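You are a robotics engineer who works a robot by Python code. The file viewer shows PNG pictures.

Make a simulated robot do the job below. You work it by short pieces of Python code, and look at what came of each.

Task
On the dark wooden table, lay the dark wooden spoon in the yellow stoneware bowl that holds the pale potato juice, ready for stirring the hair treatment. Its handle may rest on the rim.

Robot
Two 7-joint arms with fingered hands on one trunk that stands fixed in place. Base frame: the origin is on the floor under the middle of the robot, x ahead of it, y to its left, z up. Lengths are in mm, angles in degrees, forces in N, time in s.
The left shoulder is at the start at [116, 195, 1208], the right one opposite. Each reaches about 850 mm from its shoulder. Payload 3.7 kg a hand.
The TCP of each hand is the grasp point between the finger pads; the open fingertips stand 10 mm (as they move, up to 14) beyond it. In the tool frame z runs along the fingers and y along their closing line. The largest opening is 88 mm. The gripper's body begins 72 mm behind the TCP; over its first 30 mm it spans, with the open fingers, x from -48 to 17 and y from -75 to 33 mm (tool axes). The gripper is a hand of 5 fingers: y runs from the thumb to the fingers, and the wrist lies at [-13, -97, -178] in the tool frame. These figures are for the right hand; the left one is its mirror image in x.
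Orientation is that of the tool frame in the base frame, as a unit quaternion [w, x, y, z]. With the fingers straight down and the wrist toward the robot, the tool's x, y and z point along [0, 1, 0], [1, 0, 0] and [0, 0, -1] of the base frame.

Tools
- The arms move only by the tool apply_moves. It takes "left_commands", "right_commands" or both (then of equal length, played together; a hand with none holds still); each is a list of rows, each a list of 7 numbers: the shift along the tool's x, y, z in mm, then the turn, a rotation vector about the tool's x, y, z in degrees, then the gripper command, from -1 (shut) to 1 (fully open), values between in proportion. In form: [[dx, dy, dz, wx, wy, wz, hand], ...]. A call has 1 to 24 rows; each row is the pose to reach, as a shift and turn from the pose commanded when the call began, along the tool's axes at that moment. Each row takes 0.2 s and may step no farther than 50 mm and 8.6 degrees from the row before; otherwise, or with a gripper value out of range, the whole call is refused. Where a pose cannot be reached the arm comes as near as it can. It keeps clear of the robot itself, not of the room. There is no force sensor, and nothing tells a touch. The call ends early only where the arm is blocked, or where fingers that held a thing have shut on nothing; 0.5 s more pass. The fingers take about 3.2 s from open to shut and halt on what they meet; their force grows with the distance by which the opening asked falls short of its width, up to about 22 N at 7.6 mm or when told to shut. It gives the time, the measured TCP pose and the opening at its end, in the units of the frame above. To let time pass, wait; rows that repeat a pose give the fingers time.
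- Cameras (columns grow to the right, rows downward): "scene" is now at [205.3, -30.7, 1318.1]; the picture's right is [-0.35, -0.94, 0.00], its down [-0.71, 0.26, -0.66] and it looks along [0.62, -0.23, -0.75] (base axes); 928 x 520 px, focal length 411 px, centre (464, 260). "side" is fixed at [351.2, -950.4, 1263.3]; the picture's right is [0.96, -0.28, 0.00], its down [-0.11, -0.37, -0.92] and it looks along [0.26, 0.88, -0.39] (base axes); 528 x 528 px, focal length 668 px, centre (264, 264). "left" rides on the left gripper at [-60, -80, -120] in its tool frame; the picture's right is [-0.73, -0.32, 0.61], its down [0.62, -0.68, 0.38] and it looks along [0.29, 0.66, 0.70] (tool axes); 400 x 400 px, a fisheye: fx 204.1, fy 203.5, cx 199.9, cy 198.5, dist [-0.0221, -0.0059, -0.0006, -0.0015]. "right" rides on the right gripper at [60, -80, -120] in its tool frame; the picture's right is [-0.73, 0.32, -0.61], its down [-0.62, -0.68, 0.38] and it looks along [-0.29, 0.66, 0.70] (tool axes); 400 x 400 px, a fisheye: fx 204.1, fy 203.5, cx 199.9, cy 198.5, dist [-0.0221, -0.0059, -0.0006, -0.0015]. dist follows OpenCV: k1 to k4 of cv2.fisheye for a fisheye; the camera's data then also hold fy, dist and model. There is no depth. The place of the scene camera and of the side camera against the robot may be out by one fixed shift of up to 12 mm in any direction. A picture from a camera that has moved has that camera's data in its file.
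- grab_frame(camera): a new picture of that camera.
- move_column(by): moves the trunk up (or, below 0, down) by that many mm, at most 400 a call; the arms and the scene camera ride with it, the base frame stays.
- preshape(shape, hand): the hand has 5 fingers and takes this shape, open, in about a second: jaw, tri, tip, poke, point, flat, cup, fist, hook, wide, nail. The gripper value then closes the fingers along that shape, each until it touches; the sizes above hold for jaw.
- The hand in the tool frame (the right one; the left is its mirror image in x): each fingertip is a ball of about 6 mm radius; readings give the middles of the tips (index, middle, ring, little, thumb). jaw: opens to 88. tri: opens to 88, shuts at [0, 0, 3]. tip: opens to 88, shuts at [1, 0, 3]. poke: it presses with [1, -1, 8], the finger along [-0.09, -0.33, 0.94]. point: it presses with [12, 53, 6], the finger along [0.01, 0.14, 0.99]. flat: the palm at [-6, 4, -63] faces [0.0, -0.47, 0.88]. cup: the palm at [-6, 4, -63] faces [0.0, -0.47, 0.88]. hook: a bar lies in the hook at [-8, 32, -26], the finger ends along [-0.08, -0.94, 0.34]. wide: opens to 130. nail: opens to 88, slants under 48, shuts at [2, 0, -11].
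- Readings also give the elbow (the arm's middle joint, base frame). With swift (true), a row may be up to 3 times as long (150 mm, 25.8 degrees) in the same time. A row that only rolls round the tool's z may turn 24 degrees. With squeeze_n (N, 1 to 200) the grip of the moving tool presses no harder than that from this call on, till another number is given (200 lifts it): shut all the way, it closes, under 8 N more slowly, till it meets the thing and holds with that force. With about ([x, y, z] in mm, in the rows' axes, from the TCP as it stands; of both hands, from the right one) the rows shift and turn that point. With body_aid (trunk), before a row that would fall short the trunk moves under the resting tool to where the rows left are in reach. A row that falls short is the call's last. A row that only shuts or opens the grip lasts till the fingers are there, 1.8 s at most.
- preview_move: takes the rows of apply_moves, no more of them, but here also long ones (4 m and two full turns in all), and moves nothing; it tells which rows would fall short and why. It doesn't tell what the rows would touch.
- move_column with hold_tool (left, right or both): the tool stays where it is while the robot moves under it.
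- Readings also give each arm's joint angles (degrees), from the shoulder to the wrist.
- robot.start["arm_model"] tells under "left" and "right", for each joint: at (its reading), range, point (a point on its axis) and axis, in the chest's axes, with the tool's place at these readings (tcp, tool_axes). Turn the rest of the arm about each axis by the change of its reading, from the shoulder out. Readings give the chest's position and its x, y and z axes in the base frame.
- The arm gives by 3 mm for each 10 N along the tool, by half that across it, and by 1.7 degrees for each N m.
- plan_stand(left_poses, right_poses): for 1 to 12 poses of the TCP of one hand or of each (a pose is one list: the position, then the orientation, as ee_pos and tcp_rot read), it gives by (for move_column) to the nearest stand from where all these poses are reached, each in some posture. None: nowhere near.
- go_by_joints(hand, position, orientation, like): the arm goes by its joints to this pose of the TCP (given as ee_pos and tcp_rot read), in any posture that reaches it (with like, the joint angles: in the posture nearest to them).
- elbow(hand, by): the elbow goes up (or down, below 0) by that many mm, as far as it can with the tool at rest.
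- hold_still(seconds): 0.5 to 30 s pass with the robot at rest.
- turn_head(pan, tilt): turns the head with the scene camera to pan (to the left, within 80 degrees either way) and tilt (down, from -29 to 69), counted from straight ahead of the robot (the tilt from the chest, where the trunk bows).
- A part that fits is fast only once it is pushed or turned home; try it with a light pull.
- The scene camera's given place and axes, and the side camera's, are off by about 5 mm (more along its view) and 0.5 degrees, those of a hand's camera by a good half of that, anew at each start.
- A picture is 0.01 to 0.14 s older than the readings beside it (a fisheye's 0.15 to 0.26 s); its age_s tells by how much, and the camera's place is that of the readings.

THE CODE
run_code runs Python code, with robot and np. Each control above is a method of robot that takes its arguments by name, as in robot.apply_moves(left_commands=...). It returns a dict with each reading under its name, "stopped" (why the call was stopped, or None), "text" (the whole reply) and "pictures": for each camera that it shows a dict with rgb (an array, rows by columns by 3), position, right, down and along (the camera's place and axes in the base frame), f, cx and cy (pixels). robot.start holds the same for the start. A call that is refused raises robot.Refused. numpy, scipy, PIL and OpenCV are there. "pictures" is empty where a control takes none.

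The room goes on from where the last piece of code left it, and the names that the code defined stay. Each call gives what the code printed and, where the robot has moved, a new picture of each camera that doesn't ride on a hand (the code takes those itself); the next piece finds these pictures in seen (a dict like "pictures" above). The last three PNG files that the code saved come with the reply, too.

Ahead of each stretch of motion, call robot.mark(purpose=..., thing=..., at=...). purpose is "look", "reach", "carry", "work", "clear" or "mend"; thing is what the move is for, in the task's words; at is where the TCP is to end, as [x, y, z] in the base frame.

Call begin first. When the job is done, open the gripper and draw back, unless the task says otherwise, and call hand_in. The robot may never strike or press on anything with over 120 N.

Request:
begin()

```text
The code runs in /workdir/runs/start0.
t: 0.0
left_ee_pos: [592.1, 81.6, 1104.0]
left_tcp_rot: [0.001, 0.707, 0.707, 0.0]
left_width: 87.7
left_shape: jaw
left_fingertips: [[-4.8, 48.6, 2.1], [8.5, 49.6, 3.1], [23.5, 49.9, 0.2], [36.2, 48.0, -16.1], [-0.4, -49.5, 1.5]]
left_joint angles: [74.2, 22.9, -40.3, 114.1, 36.3, -114.9, 50.8]
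left_elbow: [402.3, 304.1, 1075.5]
right_ee_pos: [424.0, -320.5, 1092.9]
right_tcp_rot: [0.0, 0.707, 0.707, 0.0]
right_width: 87.9
right_shape: jaw
right_fingertips: [[4.4, 49.0, 1.8], [-9.4, 50.5, 2.7], [-22.9, 49.8, -0.3], [-35.6, 48.6, -16.1], [0.6, -49.8, 1.1]]
right_joint angles: [36.5, 121.0, -23.1, 143.2, 78.9, -43.6, 55.1]
right_elbow: [75.4, -482.9, 1366.9]
trunk travel left (down, up): [-228.0, 188.0]
chest position: [94.5, 0.2, 1212.7]
chest axes: [[0.975, -0.0002, -0.222], [0.0002, 1.0, 0.0], [0.222, 0.0, 0.975]]
head pan, tilt: [-20.3, 48.7]
at 0 s; pictures: scene, side
```

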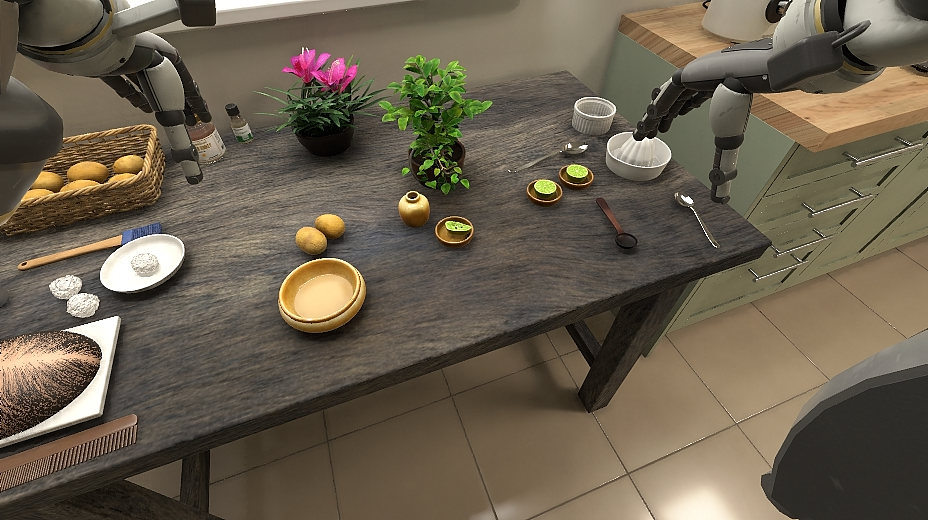

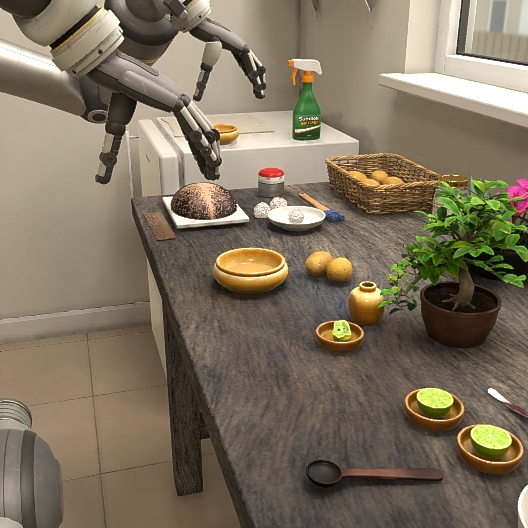

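```python
from PIL import Image
import cv2
S=robot.start
print(S.keys())
for k,v in S['pictures'].items():
    print(k,{a:b for a,b in v.items() if a!='rgb'})
print(S['arm_model'])
def crop(p,box,sc,name):
    im=Image.fromarray(p['rgb'] if isinstance(p,dict) else p).crop(box)
    im=im.resize((im.width*sc,im.height*sc),Image.BICUBIC); im.save(name)
P=S['pictures']
crop(P['scene'],(570,180,670,270),9,'a.png')
crop(P['side'],(290,430,460,510),6,'b.png')
crop(P['scene'],(265,245,385,345),8,'c.png')
```

```text
dict_keys(['stopped', 'text', 't', 'left_ee_pos', 'left_tcp_rot', 'left_width', 'left_shape', 'left_fingertips', 'left_joint angles', 'left_elbow', 'right_ee_pos', 'right_tcp_rot', 'right_width', 'right_shape', 'right_fingertips', 'right_joint angles', 'right_elbow', 'trunk travel left (down, up)', 'chest position', 'chest axes', 'head pan, tilt', 'pictures', 'arm_model'])
scene {'position': array([ 205.3,  -30.7, 1318.1]), 'right': array([-0.347 , -0.9378,  0.    ]), 'down': array([-0.7051,  0.2609, -0.6594]), 'along': array([ 0.6184, -0.2288, -0.7518]), 'f': 410.8, 'cx': 464.0, 'cy': 260.0, 'age_s': 0.012}
right {'position': array([ 344.7, -260.3, 1213.4]), 'right': array([ 0.3235, -0.7258,  0.6071]), 'down': array([-0.6814, -0.6238, -0.3826]), 'along': array([ 0.6564, -0.2899, -0.6964]), 'f': 204.1, 'cx': 199.9, 'cy': 198.5, 'fy': 203.5, 'dist': array([-0.0221, -0.0059, -0.0006, -0.0015]), 'model': 'fisheye', 'age_s': 0.234}
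left {'position': array([ 512.2,   22.4, 1224.8]), 'right': array([-0.322 , -0.7254, -0.6083]), 'down': array([-0.6804,  0.6241, -0.3842]), 'along': array([ 0.6584,  0.2901, -0.6945]), 'f': 204.1, 'cx': 199.9, 'cy': 198.5, 'fy': 203.5, 'dist': array([-0.0221, -0.0059, -0.0006, -0.0015]), 'model': 'fisheye', 'age_s': 0.206}
side {'position': array([ 351.2, -950.4, 1263.3]), 'right': array([ 0.9599, -0.2804,  0.    ]), 'down': array([-0.1087, -0.3721, -0.9218]), 'along': array([ 0.2584,  0.8848, -0.3877]), 'f': 668.5, 'cx': 264.0, 'cy': 264.0, 'age_s': 0.103}
{'left': {'at': [74.24, 22.89, -40.31, 114.07, 36.34, -114.9, 50.79], 'range': [[-66.0, 170.0], [-23.0, 147.0], [-147.0, 147.0], [2.0, 144.0], [-164.0, 164.0], [-115.0, 115.0], [-172.0, 172.0]], 'point': [[20.0, 125.0, 0.0], [20.0, 195.0, 0.0], [108.5, 233.8, -25.0], [328.6, 306.6, -63.3], [363.1, 240.8, 7.8], [373.2, 94.0, 156.0], [415.3, 94.0, 120.6]], 'axis': [[0.0, -1.0, 0.0], [0.2716, 0.0, 0.9624], [-0.8867, -0.3889, 0.2502], [0.1098, -0.7025, -0.7031], [-0.0485, 0.7028, -0.7098], [-0.4998, -0.6323, -0.5919], [-0.764, -0.0001, 0.6453]], 'slides': [False, False, False, False, False, False, False], 'tcp': [507.1, 81.4, 4.1], 'tool_axes': [[-0.0002, 1.0, 0.0], [0.9751, 0.0002, 0.2218], [0.2218, 0.0, -0.9751]]}, 'right': {'at': [36.48, 120.97, -23.13, 143.24, 78.92, -43.59, 55.14], 'range': [[-66.0, 170.0], [-23.0, 147.0], [-147.0, 147.0], [2.0, 144.0], [-164.0, 164.0], [-115.0, 115.0], [-172.0, 172.0]], 'point': [[20.0, -125.0, 0.0], [20.0, -195.0, 0.0], [-10.6, -280.6, 41.3], [-53.7, -486.4, 146.0], [42.8, -451.0, 143.7], [211.5, -332.8, 109.0], [253.5, -332.8, 73.5]], 'axis': [[0.0, -1.0, 0.0], [-0.804, 0.0, -0.5946], [-0.306, -0.8574, 0.4138], [-0.1531, 0.4733, 0.8675], [0.8075, 0.566, -0.1663], [0.5296, -0.5715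, 0.6268], [0.7639, 0.0002, -0.6453]], 'slides': [False, False, False, False, False, False, False], 'tcp': [345.4, -320.2, -42.9], 'tool_axes': [[-0.0003, 1.0, 0.0], [0.9751, 0.0002, 0.2218], [0.2218, 0.0001, -0.9751]]}}
at 0 s; pictures: a.png, b.png, c.png
```

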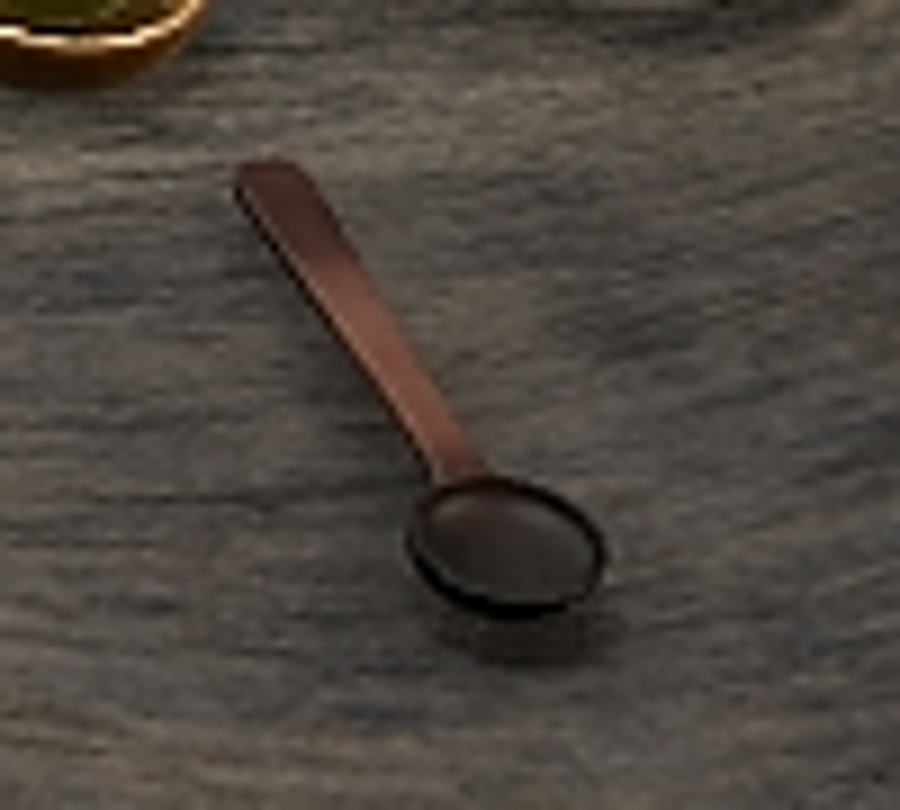

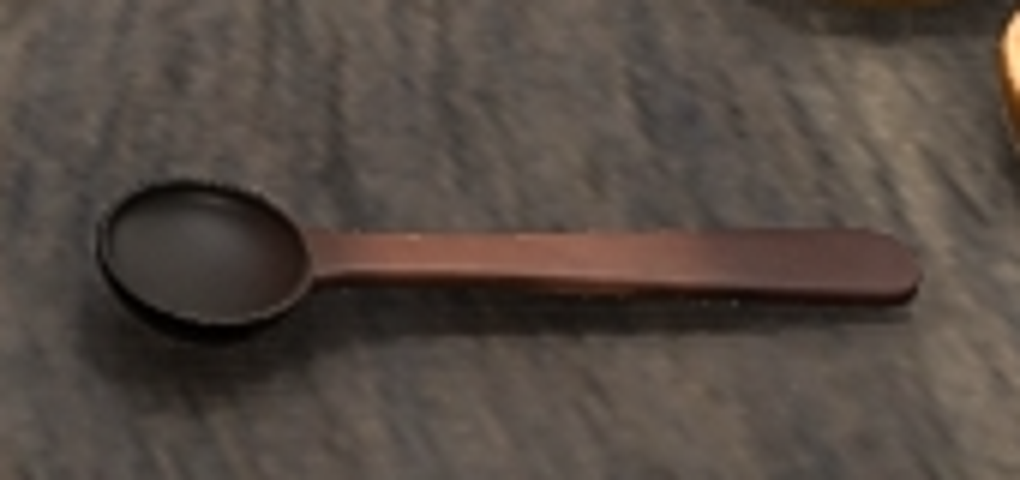

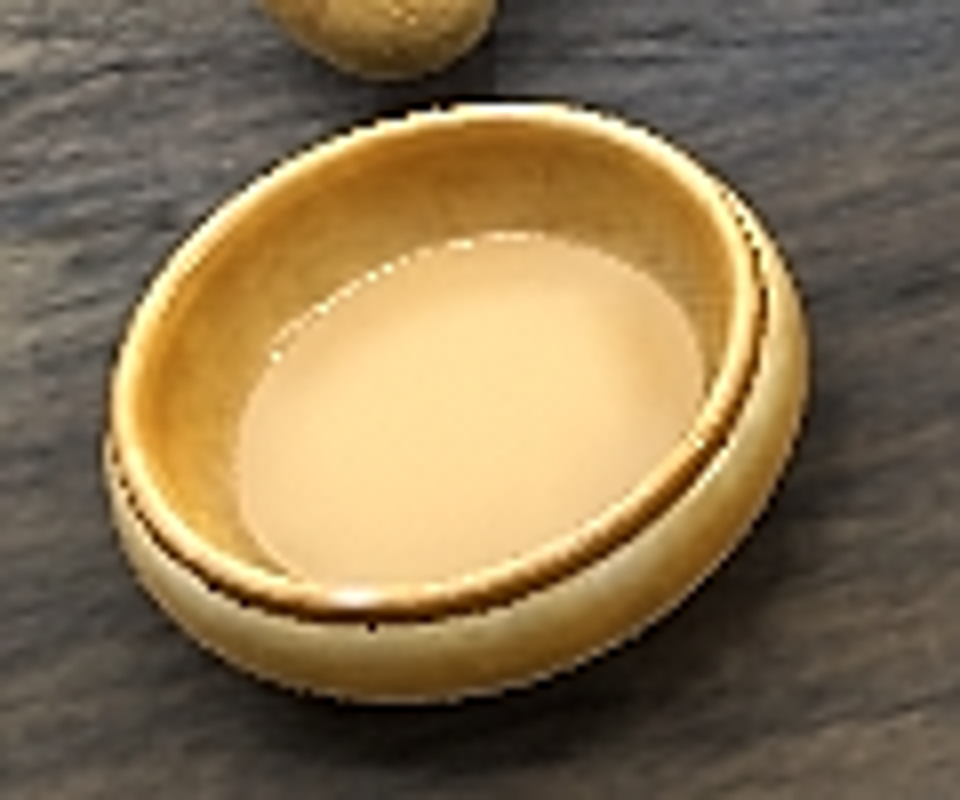

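```python
def ray(p,u,v):
    if p.get('model')=='fisheye':
        K=np.array([[p['f'],0,p['cx']],[0,p['fy'],p['cy']],[0,0,1]])
        x,y=cv2.fisheye.undistortPoints(np.array([[[u,v]]],float),K,np.array(p['dist'],float))[0,0]
    else:
        x,y=(u-p['cx'])/p['f'],(v-p['cy'])/p['f']
    d=x*p['right']+y*p['down']+p['along']
    return np.array(p['position'],float),d/np.linalg.norm(d)
def proj(p,X):
    d=np.array(X,float)-p['position']
    c=np.array([d@p['right'],d@p['down'],d@p['along']])
    if p.get('model')=='fisheye':
        r=np.hypot(c[0],c[1]); th=np.arctan2(r,c[2]); k=p['dist']
        td=th*(1+k[0]*th**2+k[1]*th**4+k[2]*th**6+k[3]*th**8)
        return np.array([p['cx']+p['f']*td*c[0]/r,p['cy']+p['fy']*td*c[1]/r])
    return np.array([p['cx']+p['f']*c[0]/c[2],p['cy']+p['f']*c[1]/c[2]])
def tri(*rs):
    A=np.zeros((3,3));b=np.zeros(3)
    for o,d in rs:
        M=np.eye(3)-np.outer(d,d);A+=M;b+=M@o
    X=np.linalg.solve(A,b)
    return X.round(1),[round(float(np.linalg.norm(np.cross(X-o,d))),1) for o,d in rs]
def onz(p,u,v,z):
    o,d=ray(p,u,v);return (o+d*(z-o[2])/d[2]).round(1)
sc,sd=P['scene'],P['side']
print('spoon head',tri(ray(sc,570+508/9-.5,180+543/9-.5),ray(sd,290+205/6-.5,430+253/6-.5)))
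print('spoon neck',tri(ray(sc,570+462/9-.5,180+478/9-.5),ray(sd,290+315/6-.5,430+255/6-.5)))
print('spoon end',tri(ray(sc,570+258/9-.5,180+162/9-.5),ray(sd,290+921/6-.5,430+265/6-.5)))
print('lime',tri(ray(sc,545,187),ray(sd,434,398)),tri(ray(sc,577,171),ray(sd,490,435)))
print('vase top',tri(ray(sc,412,195),ray(sd,368,285)))
print('potato',tri(ray(sc,310,240),ray(sd,319,264)),tri(ray(sc,329,226),ray(sd,339,270)))
crop(P['side'],(200,235,300,305),9,'a.png')
crop(P['right'],(0,0,400,400),2,'b.png')
crop(P['left'],(0,0,400,400),2,'c.png')
```

```text
spoon head (array([ 560.5, -455.3,  817. ]), [3.6, 3.6])
spoon neck (array([ 579.1, -458.6,  815.2]), [3.9, 3.9])
spoon end (array([ 680.6, -480. ,  806.7]), [3.9, 3.9])
lime (array([ 721.7, -384.6,  827.7]), [3.7, 3.7]) (array([ 741.8, -464.3,  829.9]), [3.5, 3.5])
vase top (array([ 749.5, -137.8,  858. ]), [3.7, 3.7])
potato (array([743.3,  45. , 818.3]), [3.8, 3.8]) (array([766.2,  10.2, 818.7]), [3.7, 3.7])
at 0 s; pictures: a.png, b.png, c.png
```

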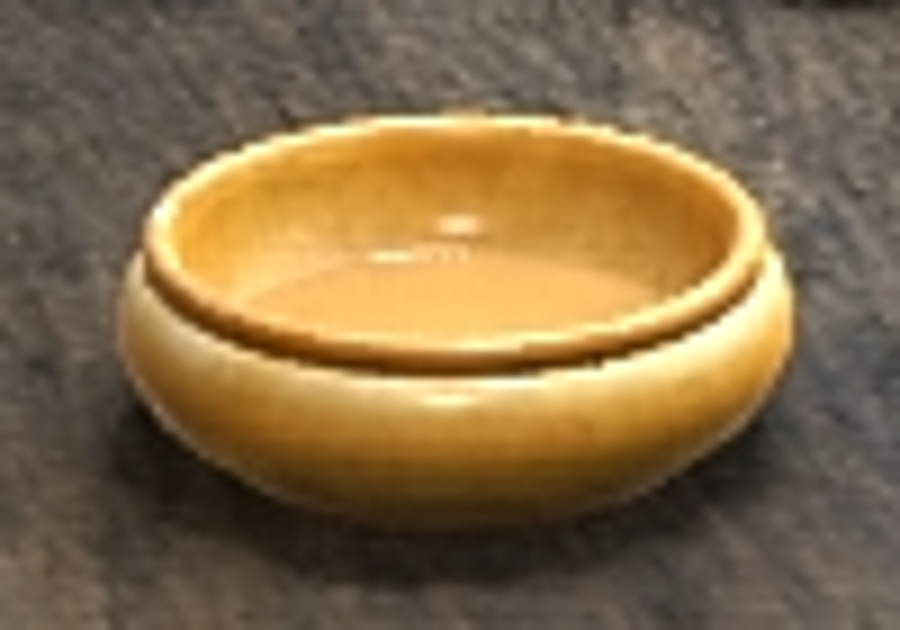

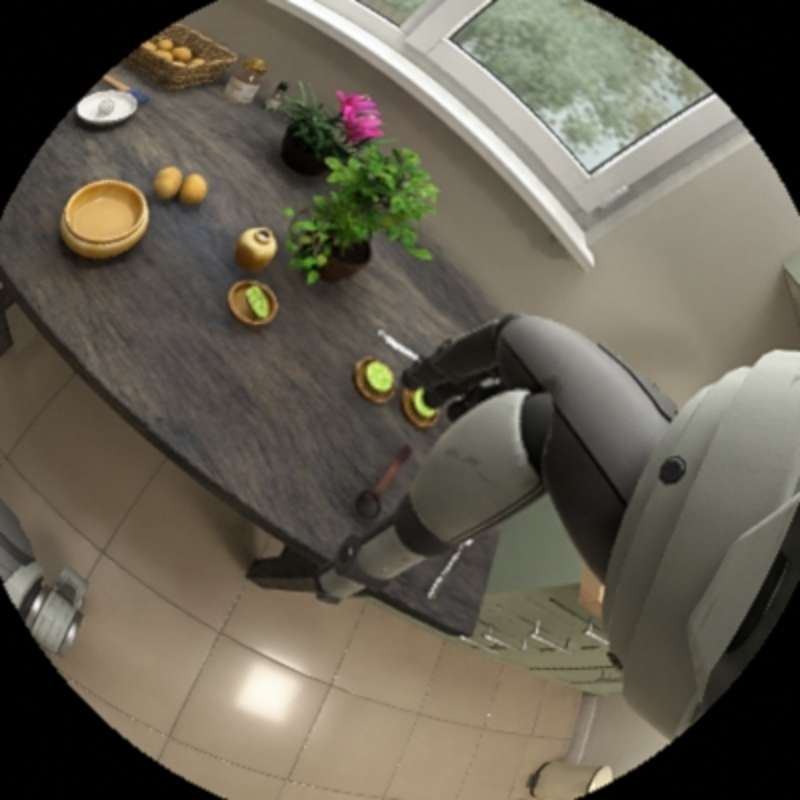

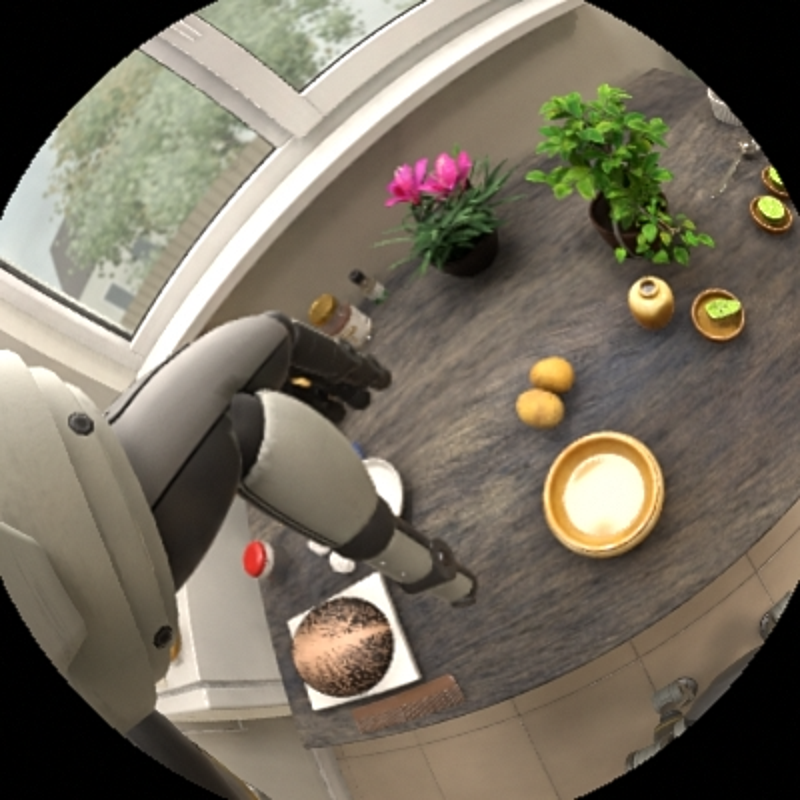

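```python
from PIL import ImageDraw
def cropg(p,box,s,name,step=10,pts=None):
    im=Image.fromarray(p['rgb']).crop(box)
    im=im.resize((im.width*s,im.height*s),Image.BICUBIC)
    d=ImageDraw.Draw(im)
    for u in range((box[0]//step+1)*step,box[2],step):
        x=(u-box[0]+.5)*s; d.line([x,0,x,8],fill='cyan'); d.text((x+2,8),str(u),fill='cyan')
    for v in range((box[1]//step+1)*step,box[3],step):
        y=(v-box[1]+.5)*s; d.line([0,y,8,y],fill='cyan'); d.text((10,y-4),str(v),fill='cyan')
    if pts is not None:
        for X in pts:
            u,v=proj(p,X); x=(u-box[0]+.5)*s;y=(v-box[1]+.5)*s
            d.ellipse([x-2,y-2,x+2,y+2],fill='red')
    im.save(name)
cropg(P['right'],(20,70,160,175),7,'a.png')
cropg(P['right'],(160,160,250,270),9,'b.png')
cropg(P['left'],(250,90,400,290),5,'c.png')
```

```text
at 0 s; pictures: a.png, b.png, c.png
```

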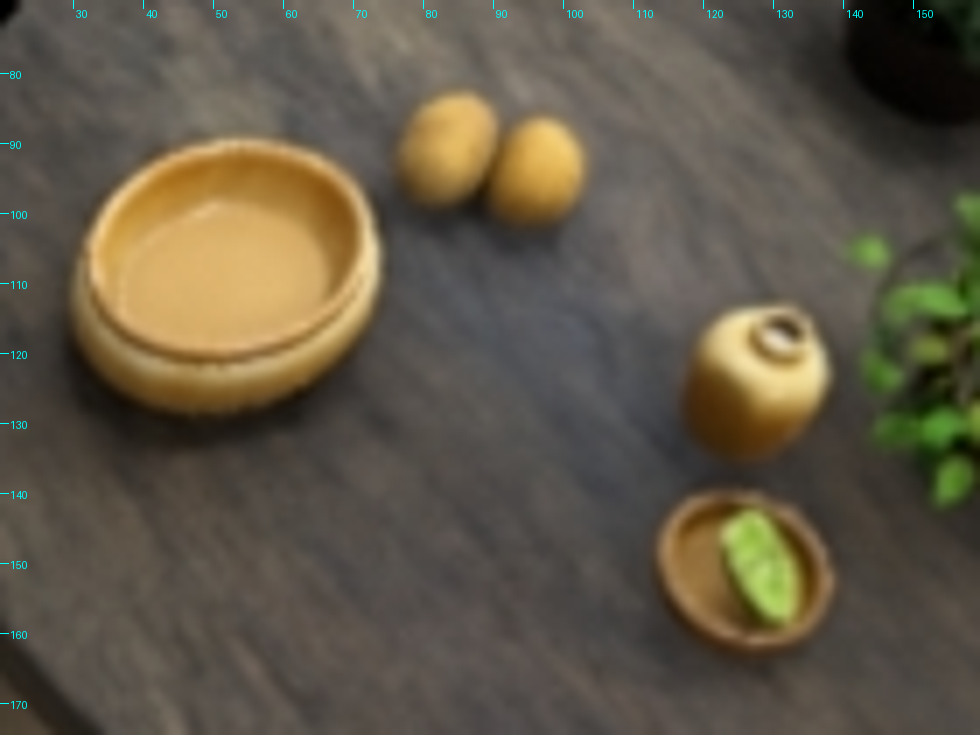

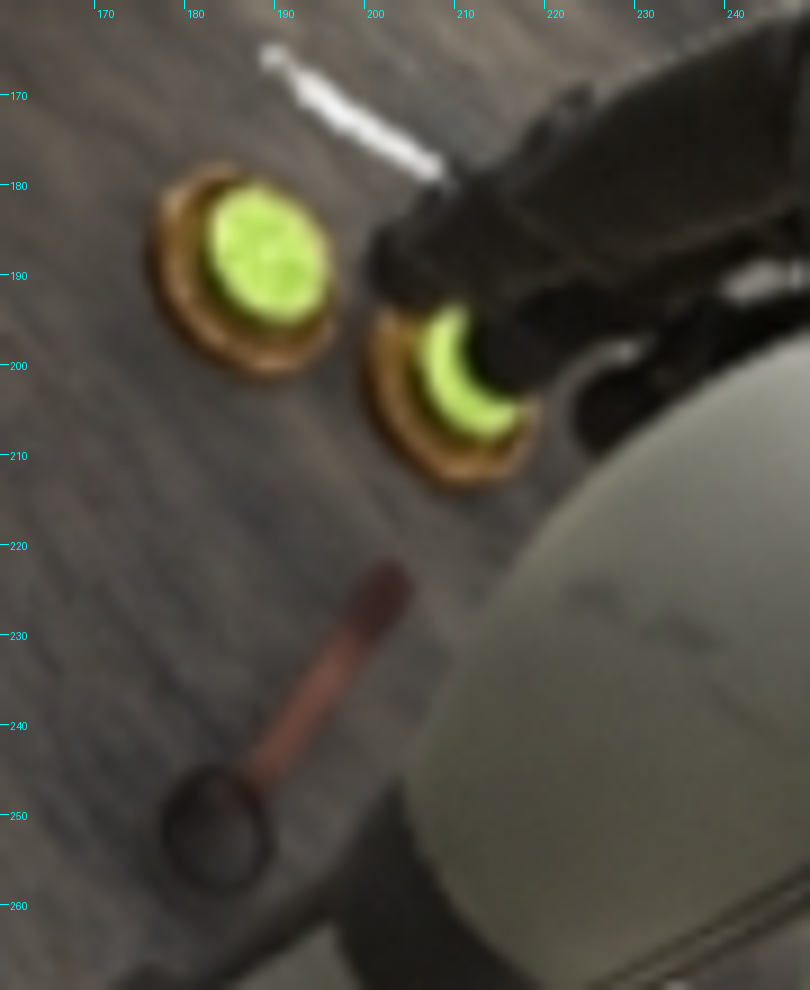

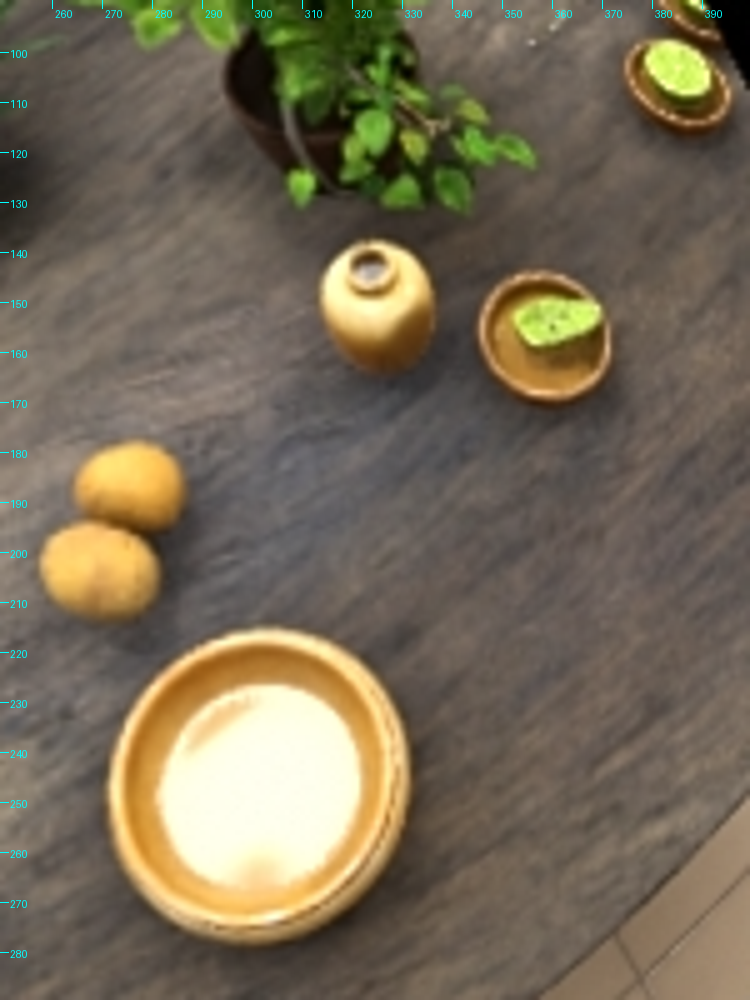

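```python
cropg(P['scene'],(285,180,485,260),6,'a.png')
cropg(P['scene'],(500,130,780,280),4,'b.png')
cropg(P['side'],(295,240,528,480),4,'c.png')
```

```text
at 0 s; pictures: a.png, b.png, c.png
```

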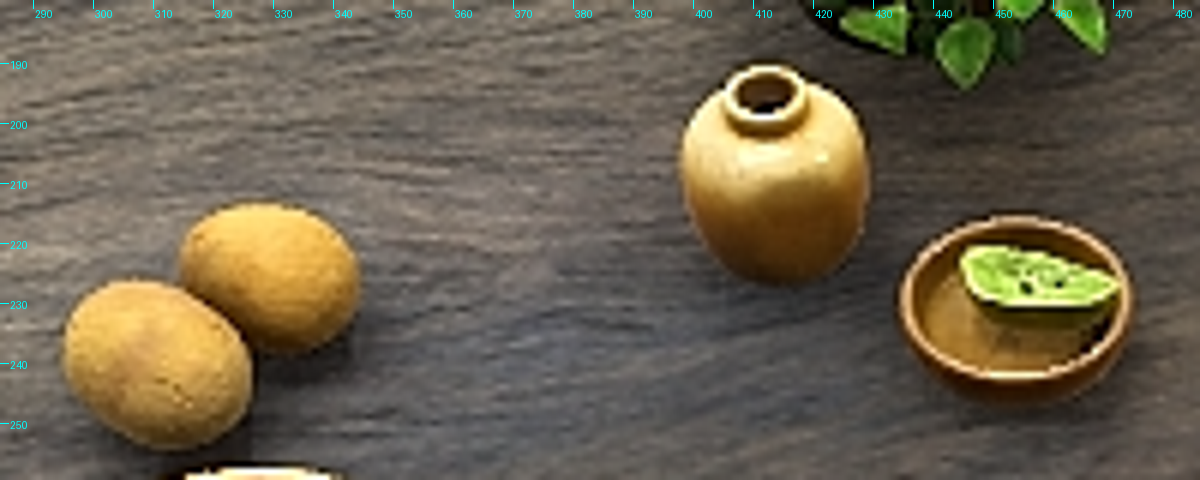

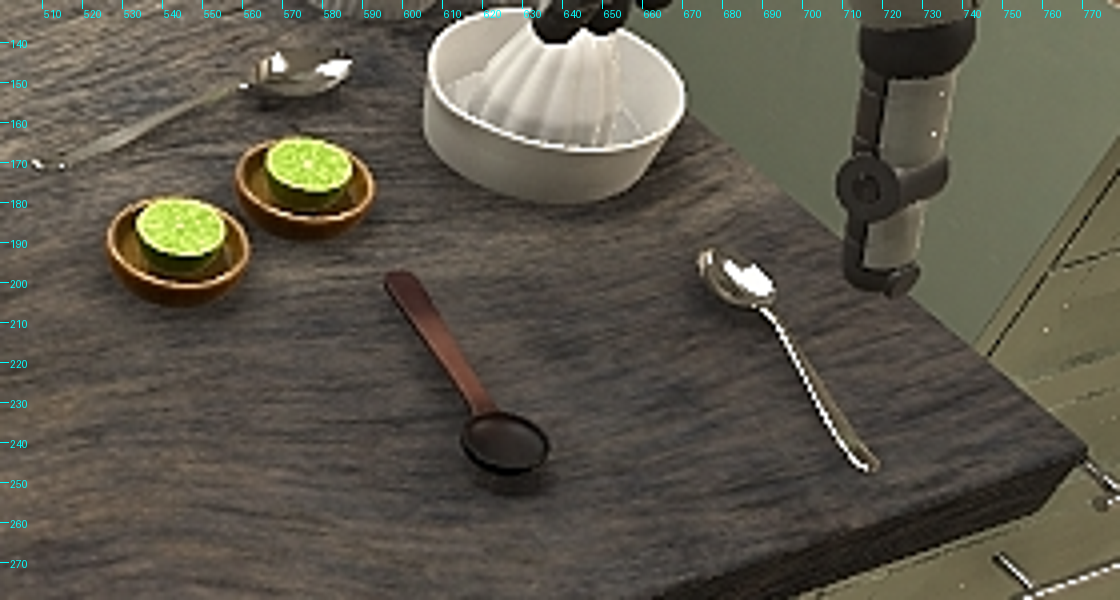

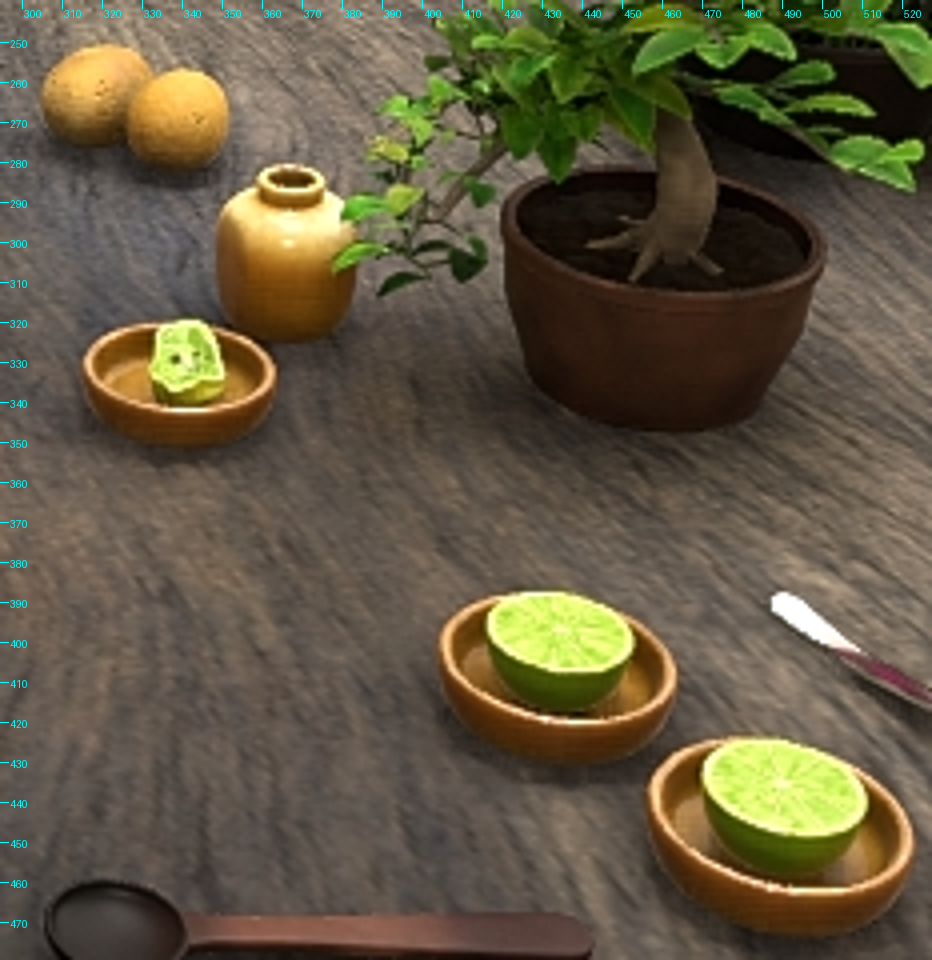

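```python
from scipy.optimize import least_squares
from scipy.spatial.transform import Rotation as Rot
def px(x0,y0,s,x,y): return (x0+x/s-.5,y0+y/s-.5)
obs={
 'head':{'scene':px(570,180,9,508,543),'side':px(290,430,6,205,253),'right':px(160,160,9,217,829)},
 'neck':{'scene':px(570,180,9,462,478),'side':px(290,430,6,315,255),'right':px(160,160,9,253,781)},
 'end':{'scene':px(570,180,9,258,162),'side':px(290,430,6,921,265),'right':px(160,160,9,399,566)},
 'lime1':{'scene':px(500,130,4,180,228),'side':px(295,240,4,560,632),'right':px(160,160,9,269,254),'left':px(250,90,5,678,68)},
 'lime2':{'scene':px(500,130,4,308,165),'side':px(295,240,4,784,787)},
 'vase':{'scene':px(285,180,6,766,93),'side':px(295,240,4,291,179),'right':px(20,70,7,783,331),'left':px(250,90,5,371,266)},
 'dish':{'scene':px(285,180,6,1016,297),'side':px(295,240,4,180,366),'right':px(20,70,7,746,568),'left':px(250,90,5,546,337)},
 'pot1':{'scene':px(285,180,6,158,365),'side':px(295,240,4,98,95),'right':px(20,70,7,448,150),'left':px(250,90,5,100,571)},
 'pot2':{'scene':px(285,180,6,271,278),'side':px(295,240,4,178,120),'right':px(20,70,7,537,171),'left':px(250,90,5,130,487)},
}
rim={'scene':[px(265,245,8,*a) for a in [(500,110),(400,122),(300,165),(200,245),(140,335),(120,420),(150,510),(230,575),(350,600),(480,585),(600,528),(700,440),(748,330),(738,230),(680,155),(600,117)]],
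 'side':[px(200,235,9,*a) for a in [(450,122),(300,137),(190,182),(155,235),(200,295),(310,340),(450,355),(600,337),(710,292),(752,235),(715,175),(600,135)]],
 'right':[px(20,70,7,*a) for a in [(240,145),(160,168),(105,215),(92,265),(125,325),(215,352),(300,330),(355,280),(368,225),(325,168)]],
 'left':[px(250,90,5,*a) for a in [(265,636),(170,672),(118,780),(150,875),(245,922),(345,878),(392,780),(355,676)]]}
cams=dict(P)
def adj(p,x):
    q=dict(p);R=Rot.from_rotvec(np.radians(x[3:])).as_matrix()
    q['position']=p['position']+x[:3]
    for k in('right','down','along'):q[k]=R@p[k]
    return q
cn=['scene','side','right','left'];pn=list(obs)
sig={'scene':[7]*3+[.4]*3,'side':[7]*3+[.4]*3,'right':[2]*3+[.25]*3,'left':[2]*3+[.25]*3}
def res(x):
    C={c:adj(P[c],x[6*i:6*i+6]) for i,c in enumerate(cn)}
    r=[x[6*i:6*i+6]/sig[c] for i,c in enumerate(cn)]
    for j,n in enumerate(pn):
        X=x[28+3*j:31+3*j]
        for c,uv in obs[n].items(): r.append((proj(C[c],X)-uv)/.5)
    cx,cy,cz,rr=x[24:28]
    for c,l in rim.items():
        for uv in l:
            o,d=ray(C[c],*uv);X=o+d*(cz-o[2])/d[2]
            r.append([(np.hypot(X[0]-cx,X[1]-cy)-rr)/1.8])
    return np.concatenate(r)
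x0=np.concatenate([np.zeros(24),[600,0,840,55]]+[tri(*[ray(P[c],*uv) for c,uv in obs[n].items()])[0] for n in pn])
s=least_squares(res,x0);x=s.x
sdv=np.sqrt(np.diag(np.linalg.inv(s.jac.T@s.jac)))
np.set_printoptions(suppress=True,precision=2,linewidth=150)
print(s.cost,len(s.fun))
for i,c in enumerate(cn):print(c,x[6*i:6*i+6])
print('rim',x[24:28],sdv[24:28])
pts={n:x[28+3*j:31+3*j] for j,n in enumerate(pn)}
for j,n in enumerate(pn):print(n,pts[n],sdv[28+3*j:31+3*j])
off={c:x[6*i:6*i+6] for i,c in enumerate(cn)}
C={c:adj(P[c],off[c]) for c in cn}
bowl=x[24:28]
# liquid edge
liq={'scene':[px(265,245,8,*a) for a in [(510,235),(385,268),(277,352),(237,460),(265,550),(620,255),(690,320),(707,380)]],'side':[px(200,235,9,*a) for a in [(450,250),(330,265),(245,300),(570,262),(660,295)]],
'left':[px(250,90,5,*a) for a in [(265,685),(160,785),(185,860),(330,855),(362,780),(335,712)]]}
def r2(y):
    r=[]
    for c,l in liq.items():
        for uv in l:
            o,d=ray(C[c],*uv);X=o+d*(y[2]-o[2])/d[2]; r.append(np.hypot(X[0]-y[0],X[1]-y[1])-y[3])
    return r
s2=least_squares(r2,[600,0,820,45]);print('liquid',s2.x,s2.fun)
# table corner
print(tri(ray(C['scene'],*px(500,130,4,1087,452)),ray(C['right'],236,314)))
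print(tri(ray(C['scene'],*px(500,130,4,32,164)),ray(C['right'],*px(160,160,9,265,48)),ray(C['side'],*px(295,240,4,775,595))))
```

```text
10.900439592296246 132
scene [-0.48 -0.23 -6.31  0.42  0.   -0.29]
side [-1.31  1.66 -0.55  0.06  0.07 -0.22]
right [-0.22 -0.36  1.7  -0.15 -0.15  0.15]
left [ 0.36  0.25 -1.14  0.03  0.12  0.08]
rim [617.72  40.27 839.62  55.39] [2.52 2.37 3.68 0.49]
head [ 558.99 -451.    811.99] [2.29 2.92 3.49]
neck [ 577.52 -454.74  810.3 ] [2.36 2.93 3.5 ]
end [ 679.28 -476.9   801.27] [2.81 3.04 3.61]
lime1 [ 721.39 -382.17  823.83] [2.95 2.6  3.48]
lime2 [ 741.59 -462.3   823.68] [3.15 2.99 3.55]
vase [ 747.35 -136.99  856.32] [3.09 2.02 3.4 ]
dish [ 683.8  -188.67  815.11] [2.74 2.04 3.58]
pot1 [742.64  44.43 817.44] [3.33 2.54 3.95]
pot2 [766.01   9.68 817.71] [3.42 2.4  3.89]
liquid [617.41  40.81 818.12  42.46] [-0.03 -0.41 -0.19 -0.45  0.41  0.05  0.15  0.77 -0.23 -0.19  0.7  -0.17  1.3  -0.87  0.66 -0.51 -0.61  0.15 -0.53]
(array([ 497.7, -734.6,  760.1]), [4.8, 4.8])
(array([ 816.6, -352. ,  800.5]), [1.2, 0.1, 1.2])
at 0 s; pictures: none, as the robot has not moved
```

```python
from scipy.spatial.transform import Slerp
def q2R(q): return Rot.from_quat([q[1],q[2],q[3],q[0]])
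def R2q(R): x,y,z,w=R.as_quat(); return [w,x,y,z]
R0=Rot.from_matrix(np.array([[0,1,0],[1,0,0],[0,0,-1]]).T)
def ori(yaw,pitch=0): # pitch>0: tool +x (spoon head) goes down
    return Rot.from_euler('z',yaw,degrees=True)*R0*Rot.from_euler('y',-pitch,degrees=True)
cmd={'p':np.array(S['right_ee_pos'],float),'R':q2R(S['right_tcp_rot']),'g':1.0}
def row(p,R,g):
    return list(map(float,np.r_[cmd['R'].inv().apply(np.array(p)-cmd['p']),(cmd['R'].inv()*R).as_rotvec(degrees=True),g]))
ax=pts['end']-pts['head'];ax/=np.linalg.norm(ax)
yaw_sp=np.degrees(np.arctan2(ax[1],ax[0]));print(yaw_sp)
G=pts['neck']+30*ax;print(G)
gy=yaw_sp+90
print(ori(gy,20).as_matrix())
r=robot.preview_move(right_commands=[row(G+[0,0,50],ori(gy),0),row(G+[0,0,0],ori(gy),0)])
print(r['text'])
for yw in (0,20,40,60,78):
    hd=Rot.from_euler('z',yw-90,degrees=True).apply([1,0,0])
    T=np.r_[bowl[:2],836]+hd*28
    r=robot.preview_move(right_commands=[row(G+[0,0,50],ori(gy),0),row(G,ori(gy),0),row(G+[0,0,90],ori(gy),0),row(T+[0,0,70],ori(yw,25),0),row(T,ori(yw,25),0)])
    print(yw,r['text'])
```

```text
-12.152132610389277
[ 606.73 -461.03  807.69]
[[-0.92  0.21  0.33]
 [ 0.2   0.98 -0.07]
 [-0.34  0.   -0.94]]
every row is in reach
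right fingertips at the last pose, as now bent (base frame): [[612.0, -412.0, 807.0], [626.0, -414.0, 806.0], [640.0, -417.0, 809.0], [652.0, -421.0, 825.0], [596.0, -509.0, 808.0]]
0 right hand would fall short: row 4 (row 4: the arm would meet the other arm; short by 20.0 mm and 4.0 degrees; another posture of the arm reaches the last pose; with body_aid the robot looks for a place from which the rows are in reach)
right fingertips at the last pose, as now bent (base frame): [[666.0, 16.0, 833.0], [667.0, 3.0, 838.0], [667.0, -8.0, 847.0], [665.0, -13.0, 867.0], [567.0, 12.0, 836.0]]
20 every row is in reach
right fingertips at the last pose, as now bent (base frame): [[672.0, 35.0, 833.0], [677.0, 23.0, 838.0], [681.0, 12.0, 847.0], [681.0, 7.0, 867.0], [580.0, -3.0, 836.0]]
40 every row is in reach
right fingertips at the last pose, as now bent (base frame): [[671.0, 54.0, 833.0], [680.0, 44.0, 838.0], [687.0, 35.0, 847.0], [689.0, 30.0, 867.0], [597.0, -13.0, 836.0]]
60 every row is in reach
right fingertips at the last pose, as now bent (base frame): [[663.0, 71.0, 833.0], [675.0, 65.0, 838.0], [685.0, 60.0, 847.0], [688.0, 55.0, 867.0], [617.0, -17.0, 836.0]]
78 every row is in reach
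right fingertips at the last pose, as now bent (base frame): [[651.0, 84.0, 833.0], [664.0, 82.0, 838.0], [676.0, 79.0, 847.0], [680.0, 76.0, 867.0], [635.0, -14.0, 836.0]]
at 0 s; pictures: scene, side
```

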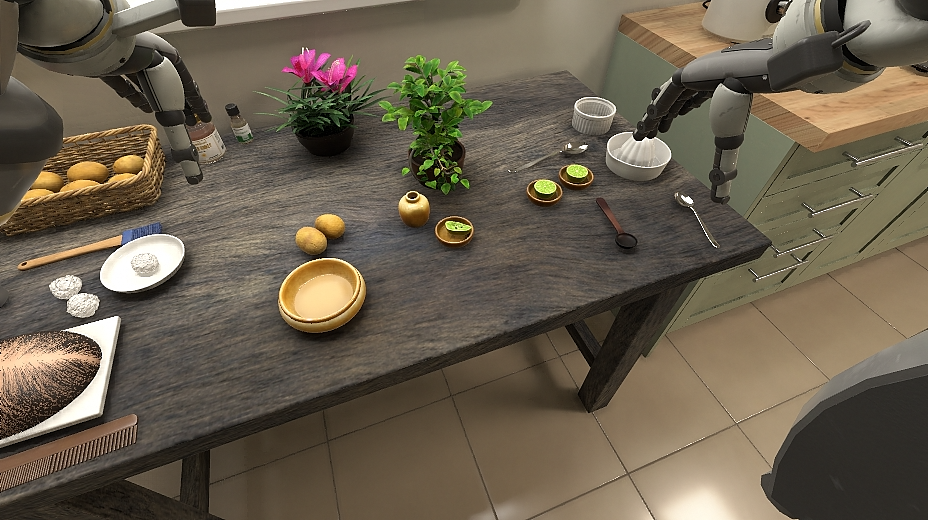

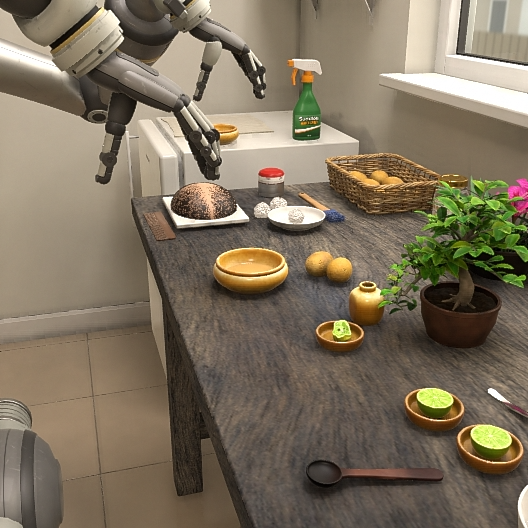

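```python
def gval(w): return w/44.0-1
def ease(n):
    t=np.arange(1,n+1)/n; return (1-np.cos(np.pi*t))/2
def bez(Ps,t):
    Ps=[np.array(p,float) for p in Ps]
    while len(Ps)>1: Ps=[a*(1-t)+b*t for a,b in zip(Ps,Ps[1:])]
    return Ps[0]
def path(Ps,R1,g1,n):
    sl=Slerp([0,1],Rot.concatenate([cmd['R'],R1]))
    return [(bez([cmd['p']]+list(Ps),t),sl(min(t,1)),cmd['g']+(g1-cmd['g'])*t) for t in ease(n)]
def run(W,**k):
    global last
    last=robot.apply_moves(right_commands=[row(*w) for w in W],**k)
    cmd['p'],cmd['R'],cmd['g']=np.array(W[-1][0]),W[-1][1],W[-1][2]
    print('stopped',last['stopped'],'cmd',cmd['p'])
    print('\n'.join(l for l in last['text'].split('\n') if not l.startswith('left')))
    return last
pre=np.array([G[0],G[1],852.])
W=path([[540,-420,1040],pre+[0,0,90],pre],ori(gy),gval(36),16)
print(robot.preview_move(right_commands=[row(*w) for w in W])['text'])
robot.mark(purpose='reach',thing='dark wooden spoon',at=[float(G[0]),float(G[1]),808.])
r=robot.preshape(shape='tri',hand='right');print(r['right_fingertips'],r['right_ee_pos'])
r=run(W)
print(r['pictures'].keys())
h1=robot.grab_frame(camera='right')['pictures']['right']
cropg(h1,(0,0,400,400),2,'a.png',50)
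```

```text
every row is in reach
right fingertips at the last pose, as now bent (base frame): [[612.0, -412.0, 851.0], [626.0, -414.0, 850.0], [640.0, -417.0, 853.0], [652.0, -421.0, 869.0], [596.0, -509.0, 852.0]]
[[7.0, 49.2, 1.3], [-7.0, 49.2, 3.2], [-21.9, -6.8, -42.1], [-31.1, -8.5, -46.2], [0.6, -49.8, 1.1]] [424.0, -320.4, 1093.0]
stopped None cmd [ 606.73 -461.03  852.  ]
t: 4.6
right_ee_pos: [605.2, -460.2, 854.3]
right_tcp_rot: [-0.002, 0.105, 0.994, 0.001]
right_width: 35.9
right_shape: tri
right_fingertips: [[7.1, 24.8, 4.2], [-8.2, 22.9, 3.0], [-21.0, -6.2, -45.9], [-30.5, -6.7, -52.4], [0.1, -23.8, 2.1]]
right_joint angles: [64.8, 45.4, -30.1, 35.4, 87.5, -92.1, -100.9]
right_elbow: [324.6, -422.9, 1077.1]
right joints allow a turn about the tool's z of: [230.0, -10.0]
trunk travel left (down, up): [-228.0, 188.0]
chest position: [97.3, -0.7, 1212.3]
chest axes: [[0.9747, 0.0, -0.2237], [0.0, 1.0, 0.0], [0.2237, 0.0, 0.9747]]
head pan, tilt: [-20.3, 48.7]
dict_keys([])
at 5 s; pictures: scene, side, a.png
```

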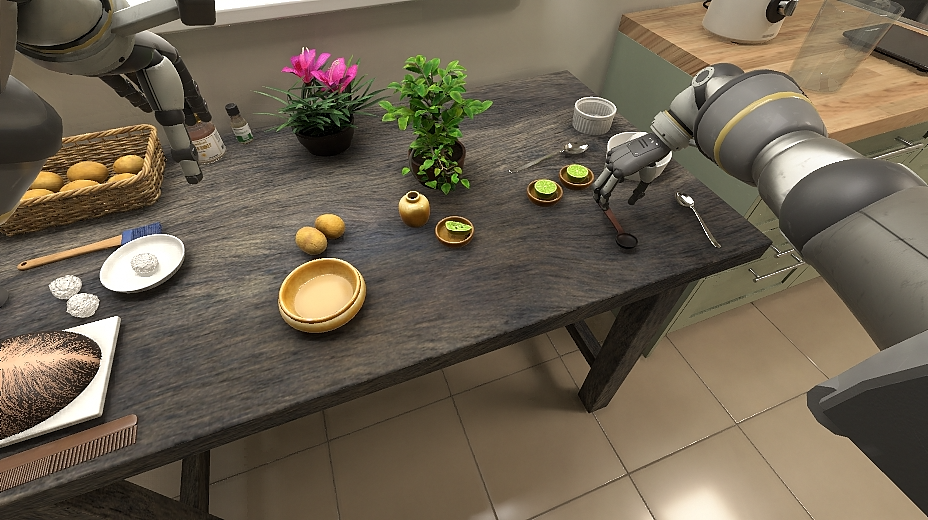

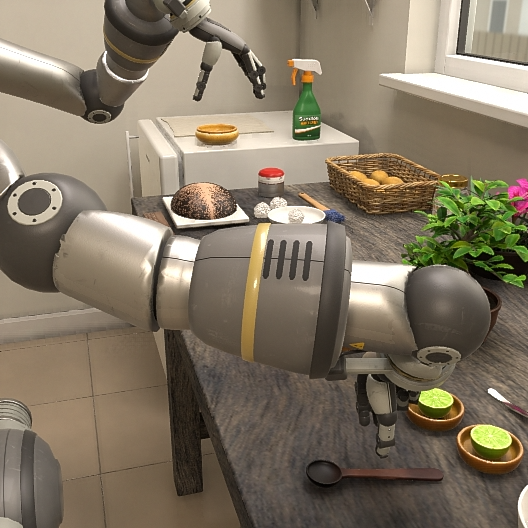

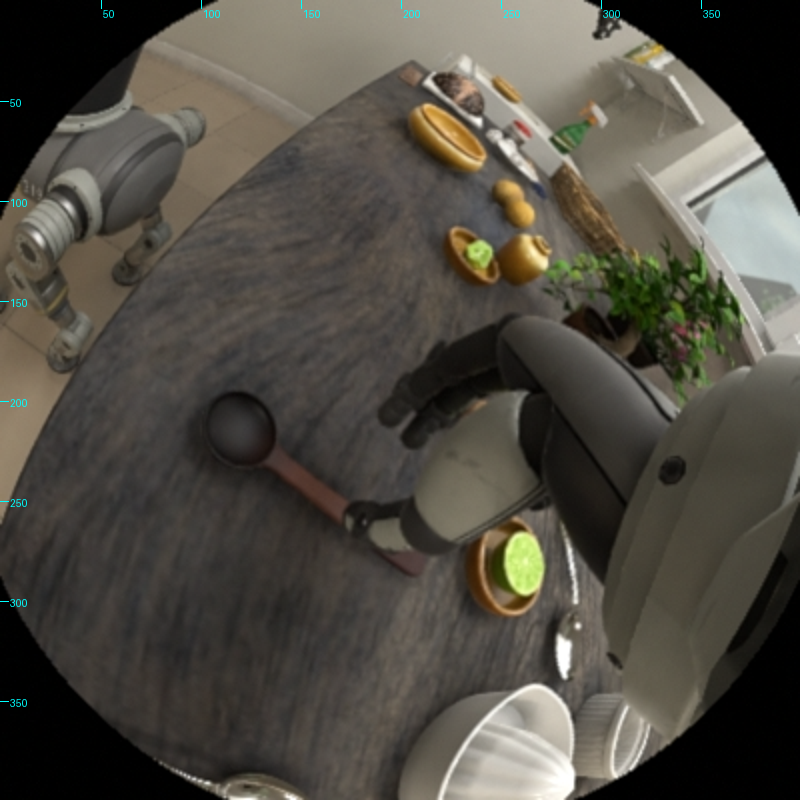

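```python
g=robot.grab_frame(camera='right');h1=g['pictures']['right'];print(g['text'])
s1=dict(seen)
def tips(r): return np.array(r['right_ee_pos'])+q2R(r['right_tcp_rot']).apply(np.array(r['right_fingertips']))
T1=tips(last);print(T1)
L=list(T1[[0,1,4]])+[pts[k] for k in('head','neck','end','lime2')]
cropg(h1,(90,170,290,310),5,'a.png',10,L)
cropg(adj(s1['side'],off['side']),(295,380,460,500),6,'b.png',10,L)
cropg(adj(s1['scene'],off['scene']),(570,160,670,260),9,'c.png',10,L)
print(s1['scene']['position'],s1['scene']['along'])
```

```text
taken
[[ 603.42 -434.45  850.17]
 [ 617.99 -439.51  851.3 ]
 [ 624.61 -470.76  900.1 ]
 [ 633.82 -473.25  906.56]
 [ 600.12 -483.45  852.16]]
[ 205.9  -30.6 1317.4] [ 0.62 -0.23 -0.75]
at 5 s; pictures: a.png, b.png, c.png
```

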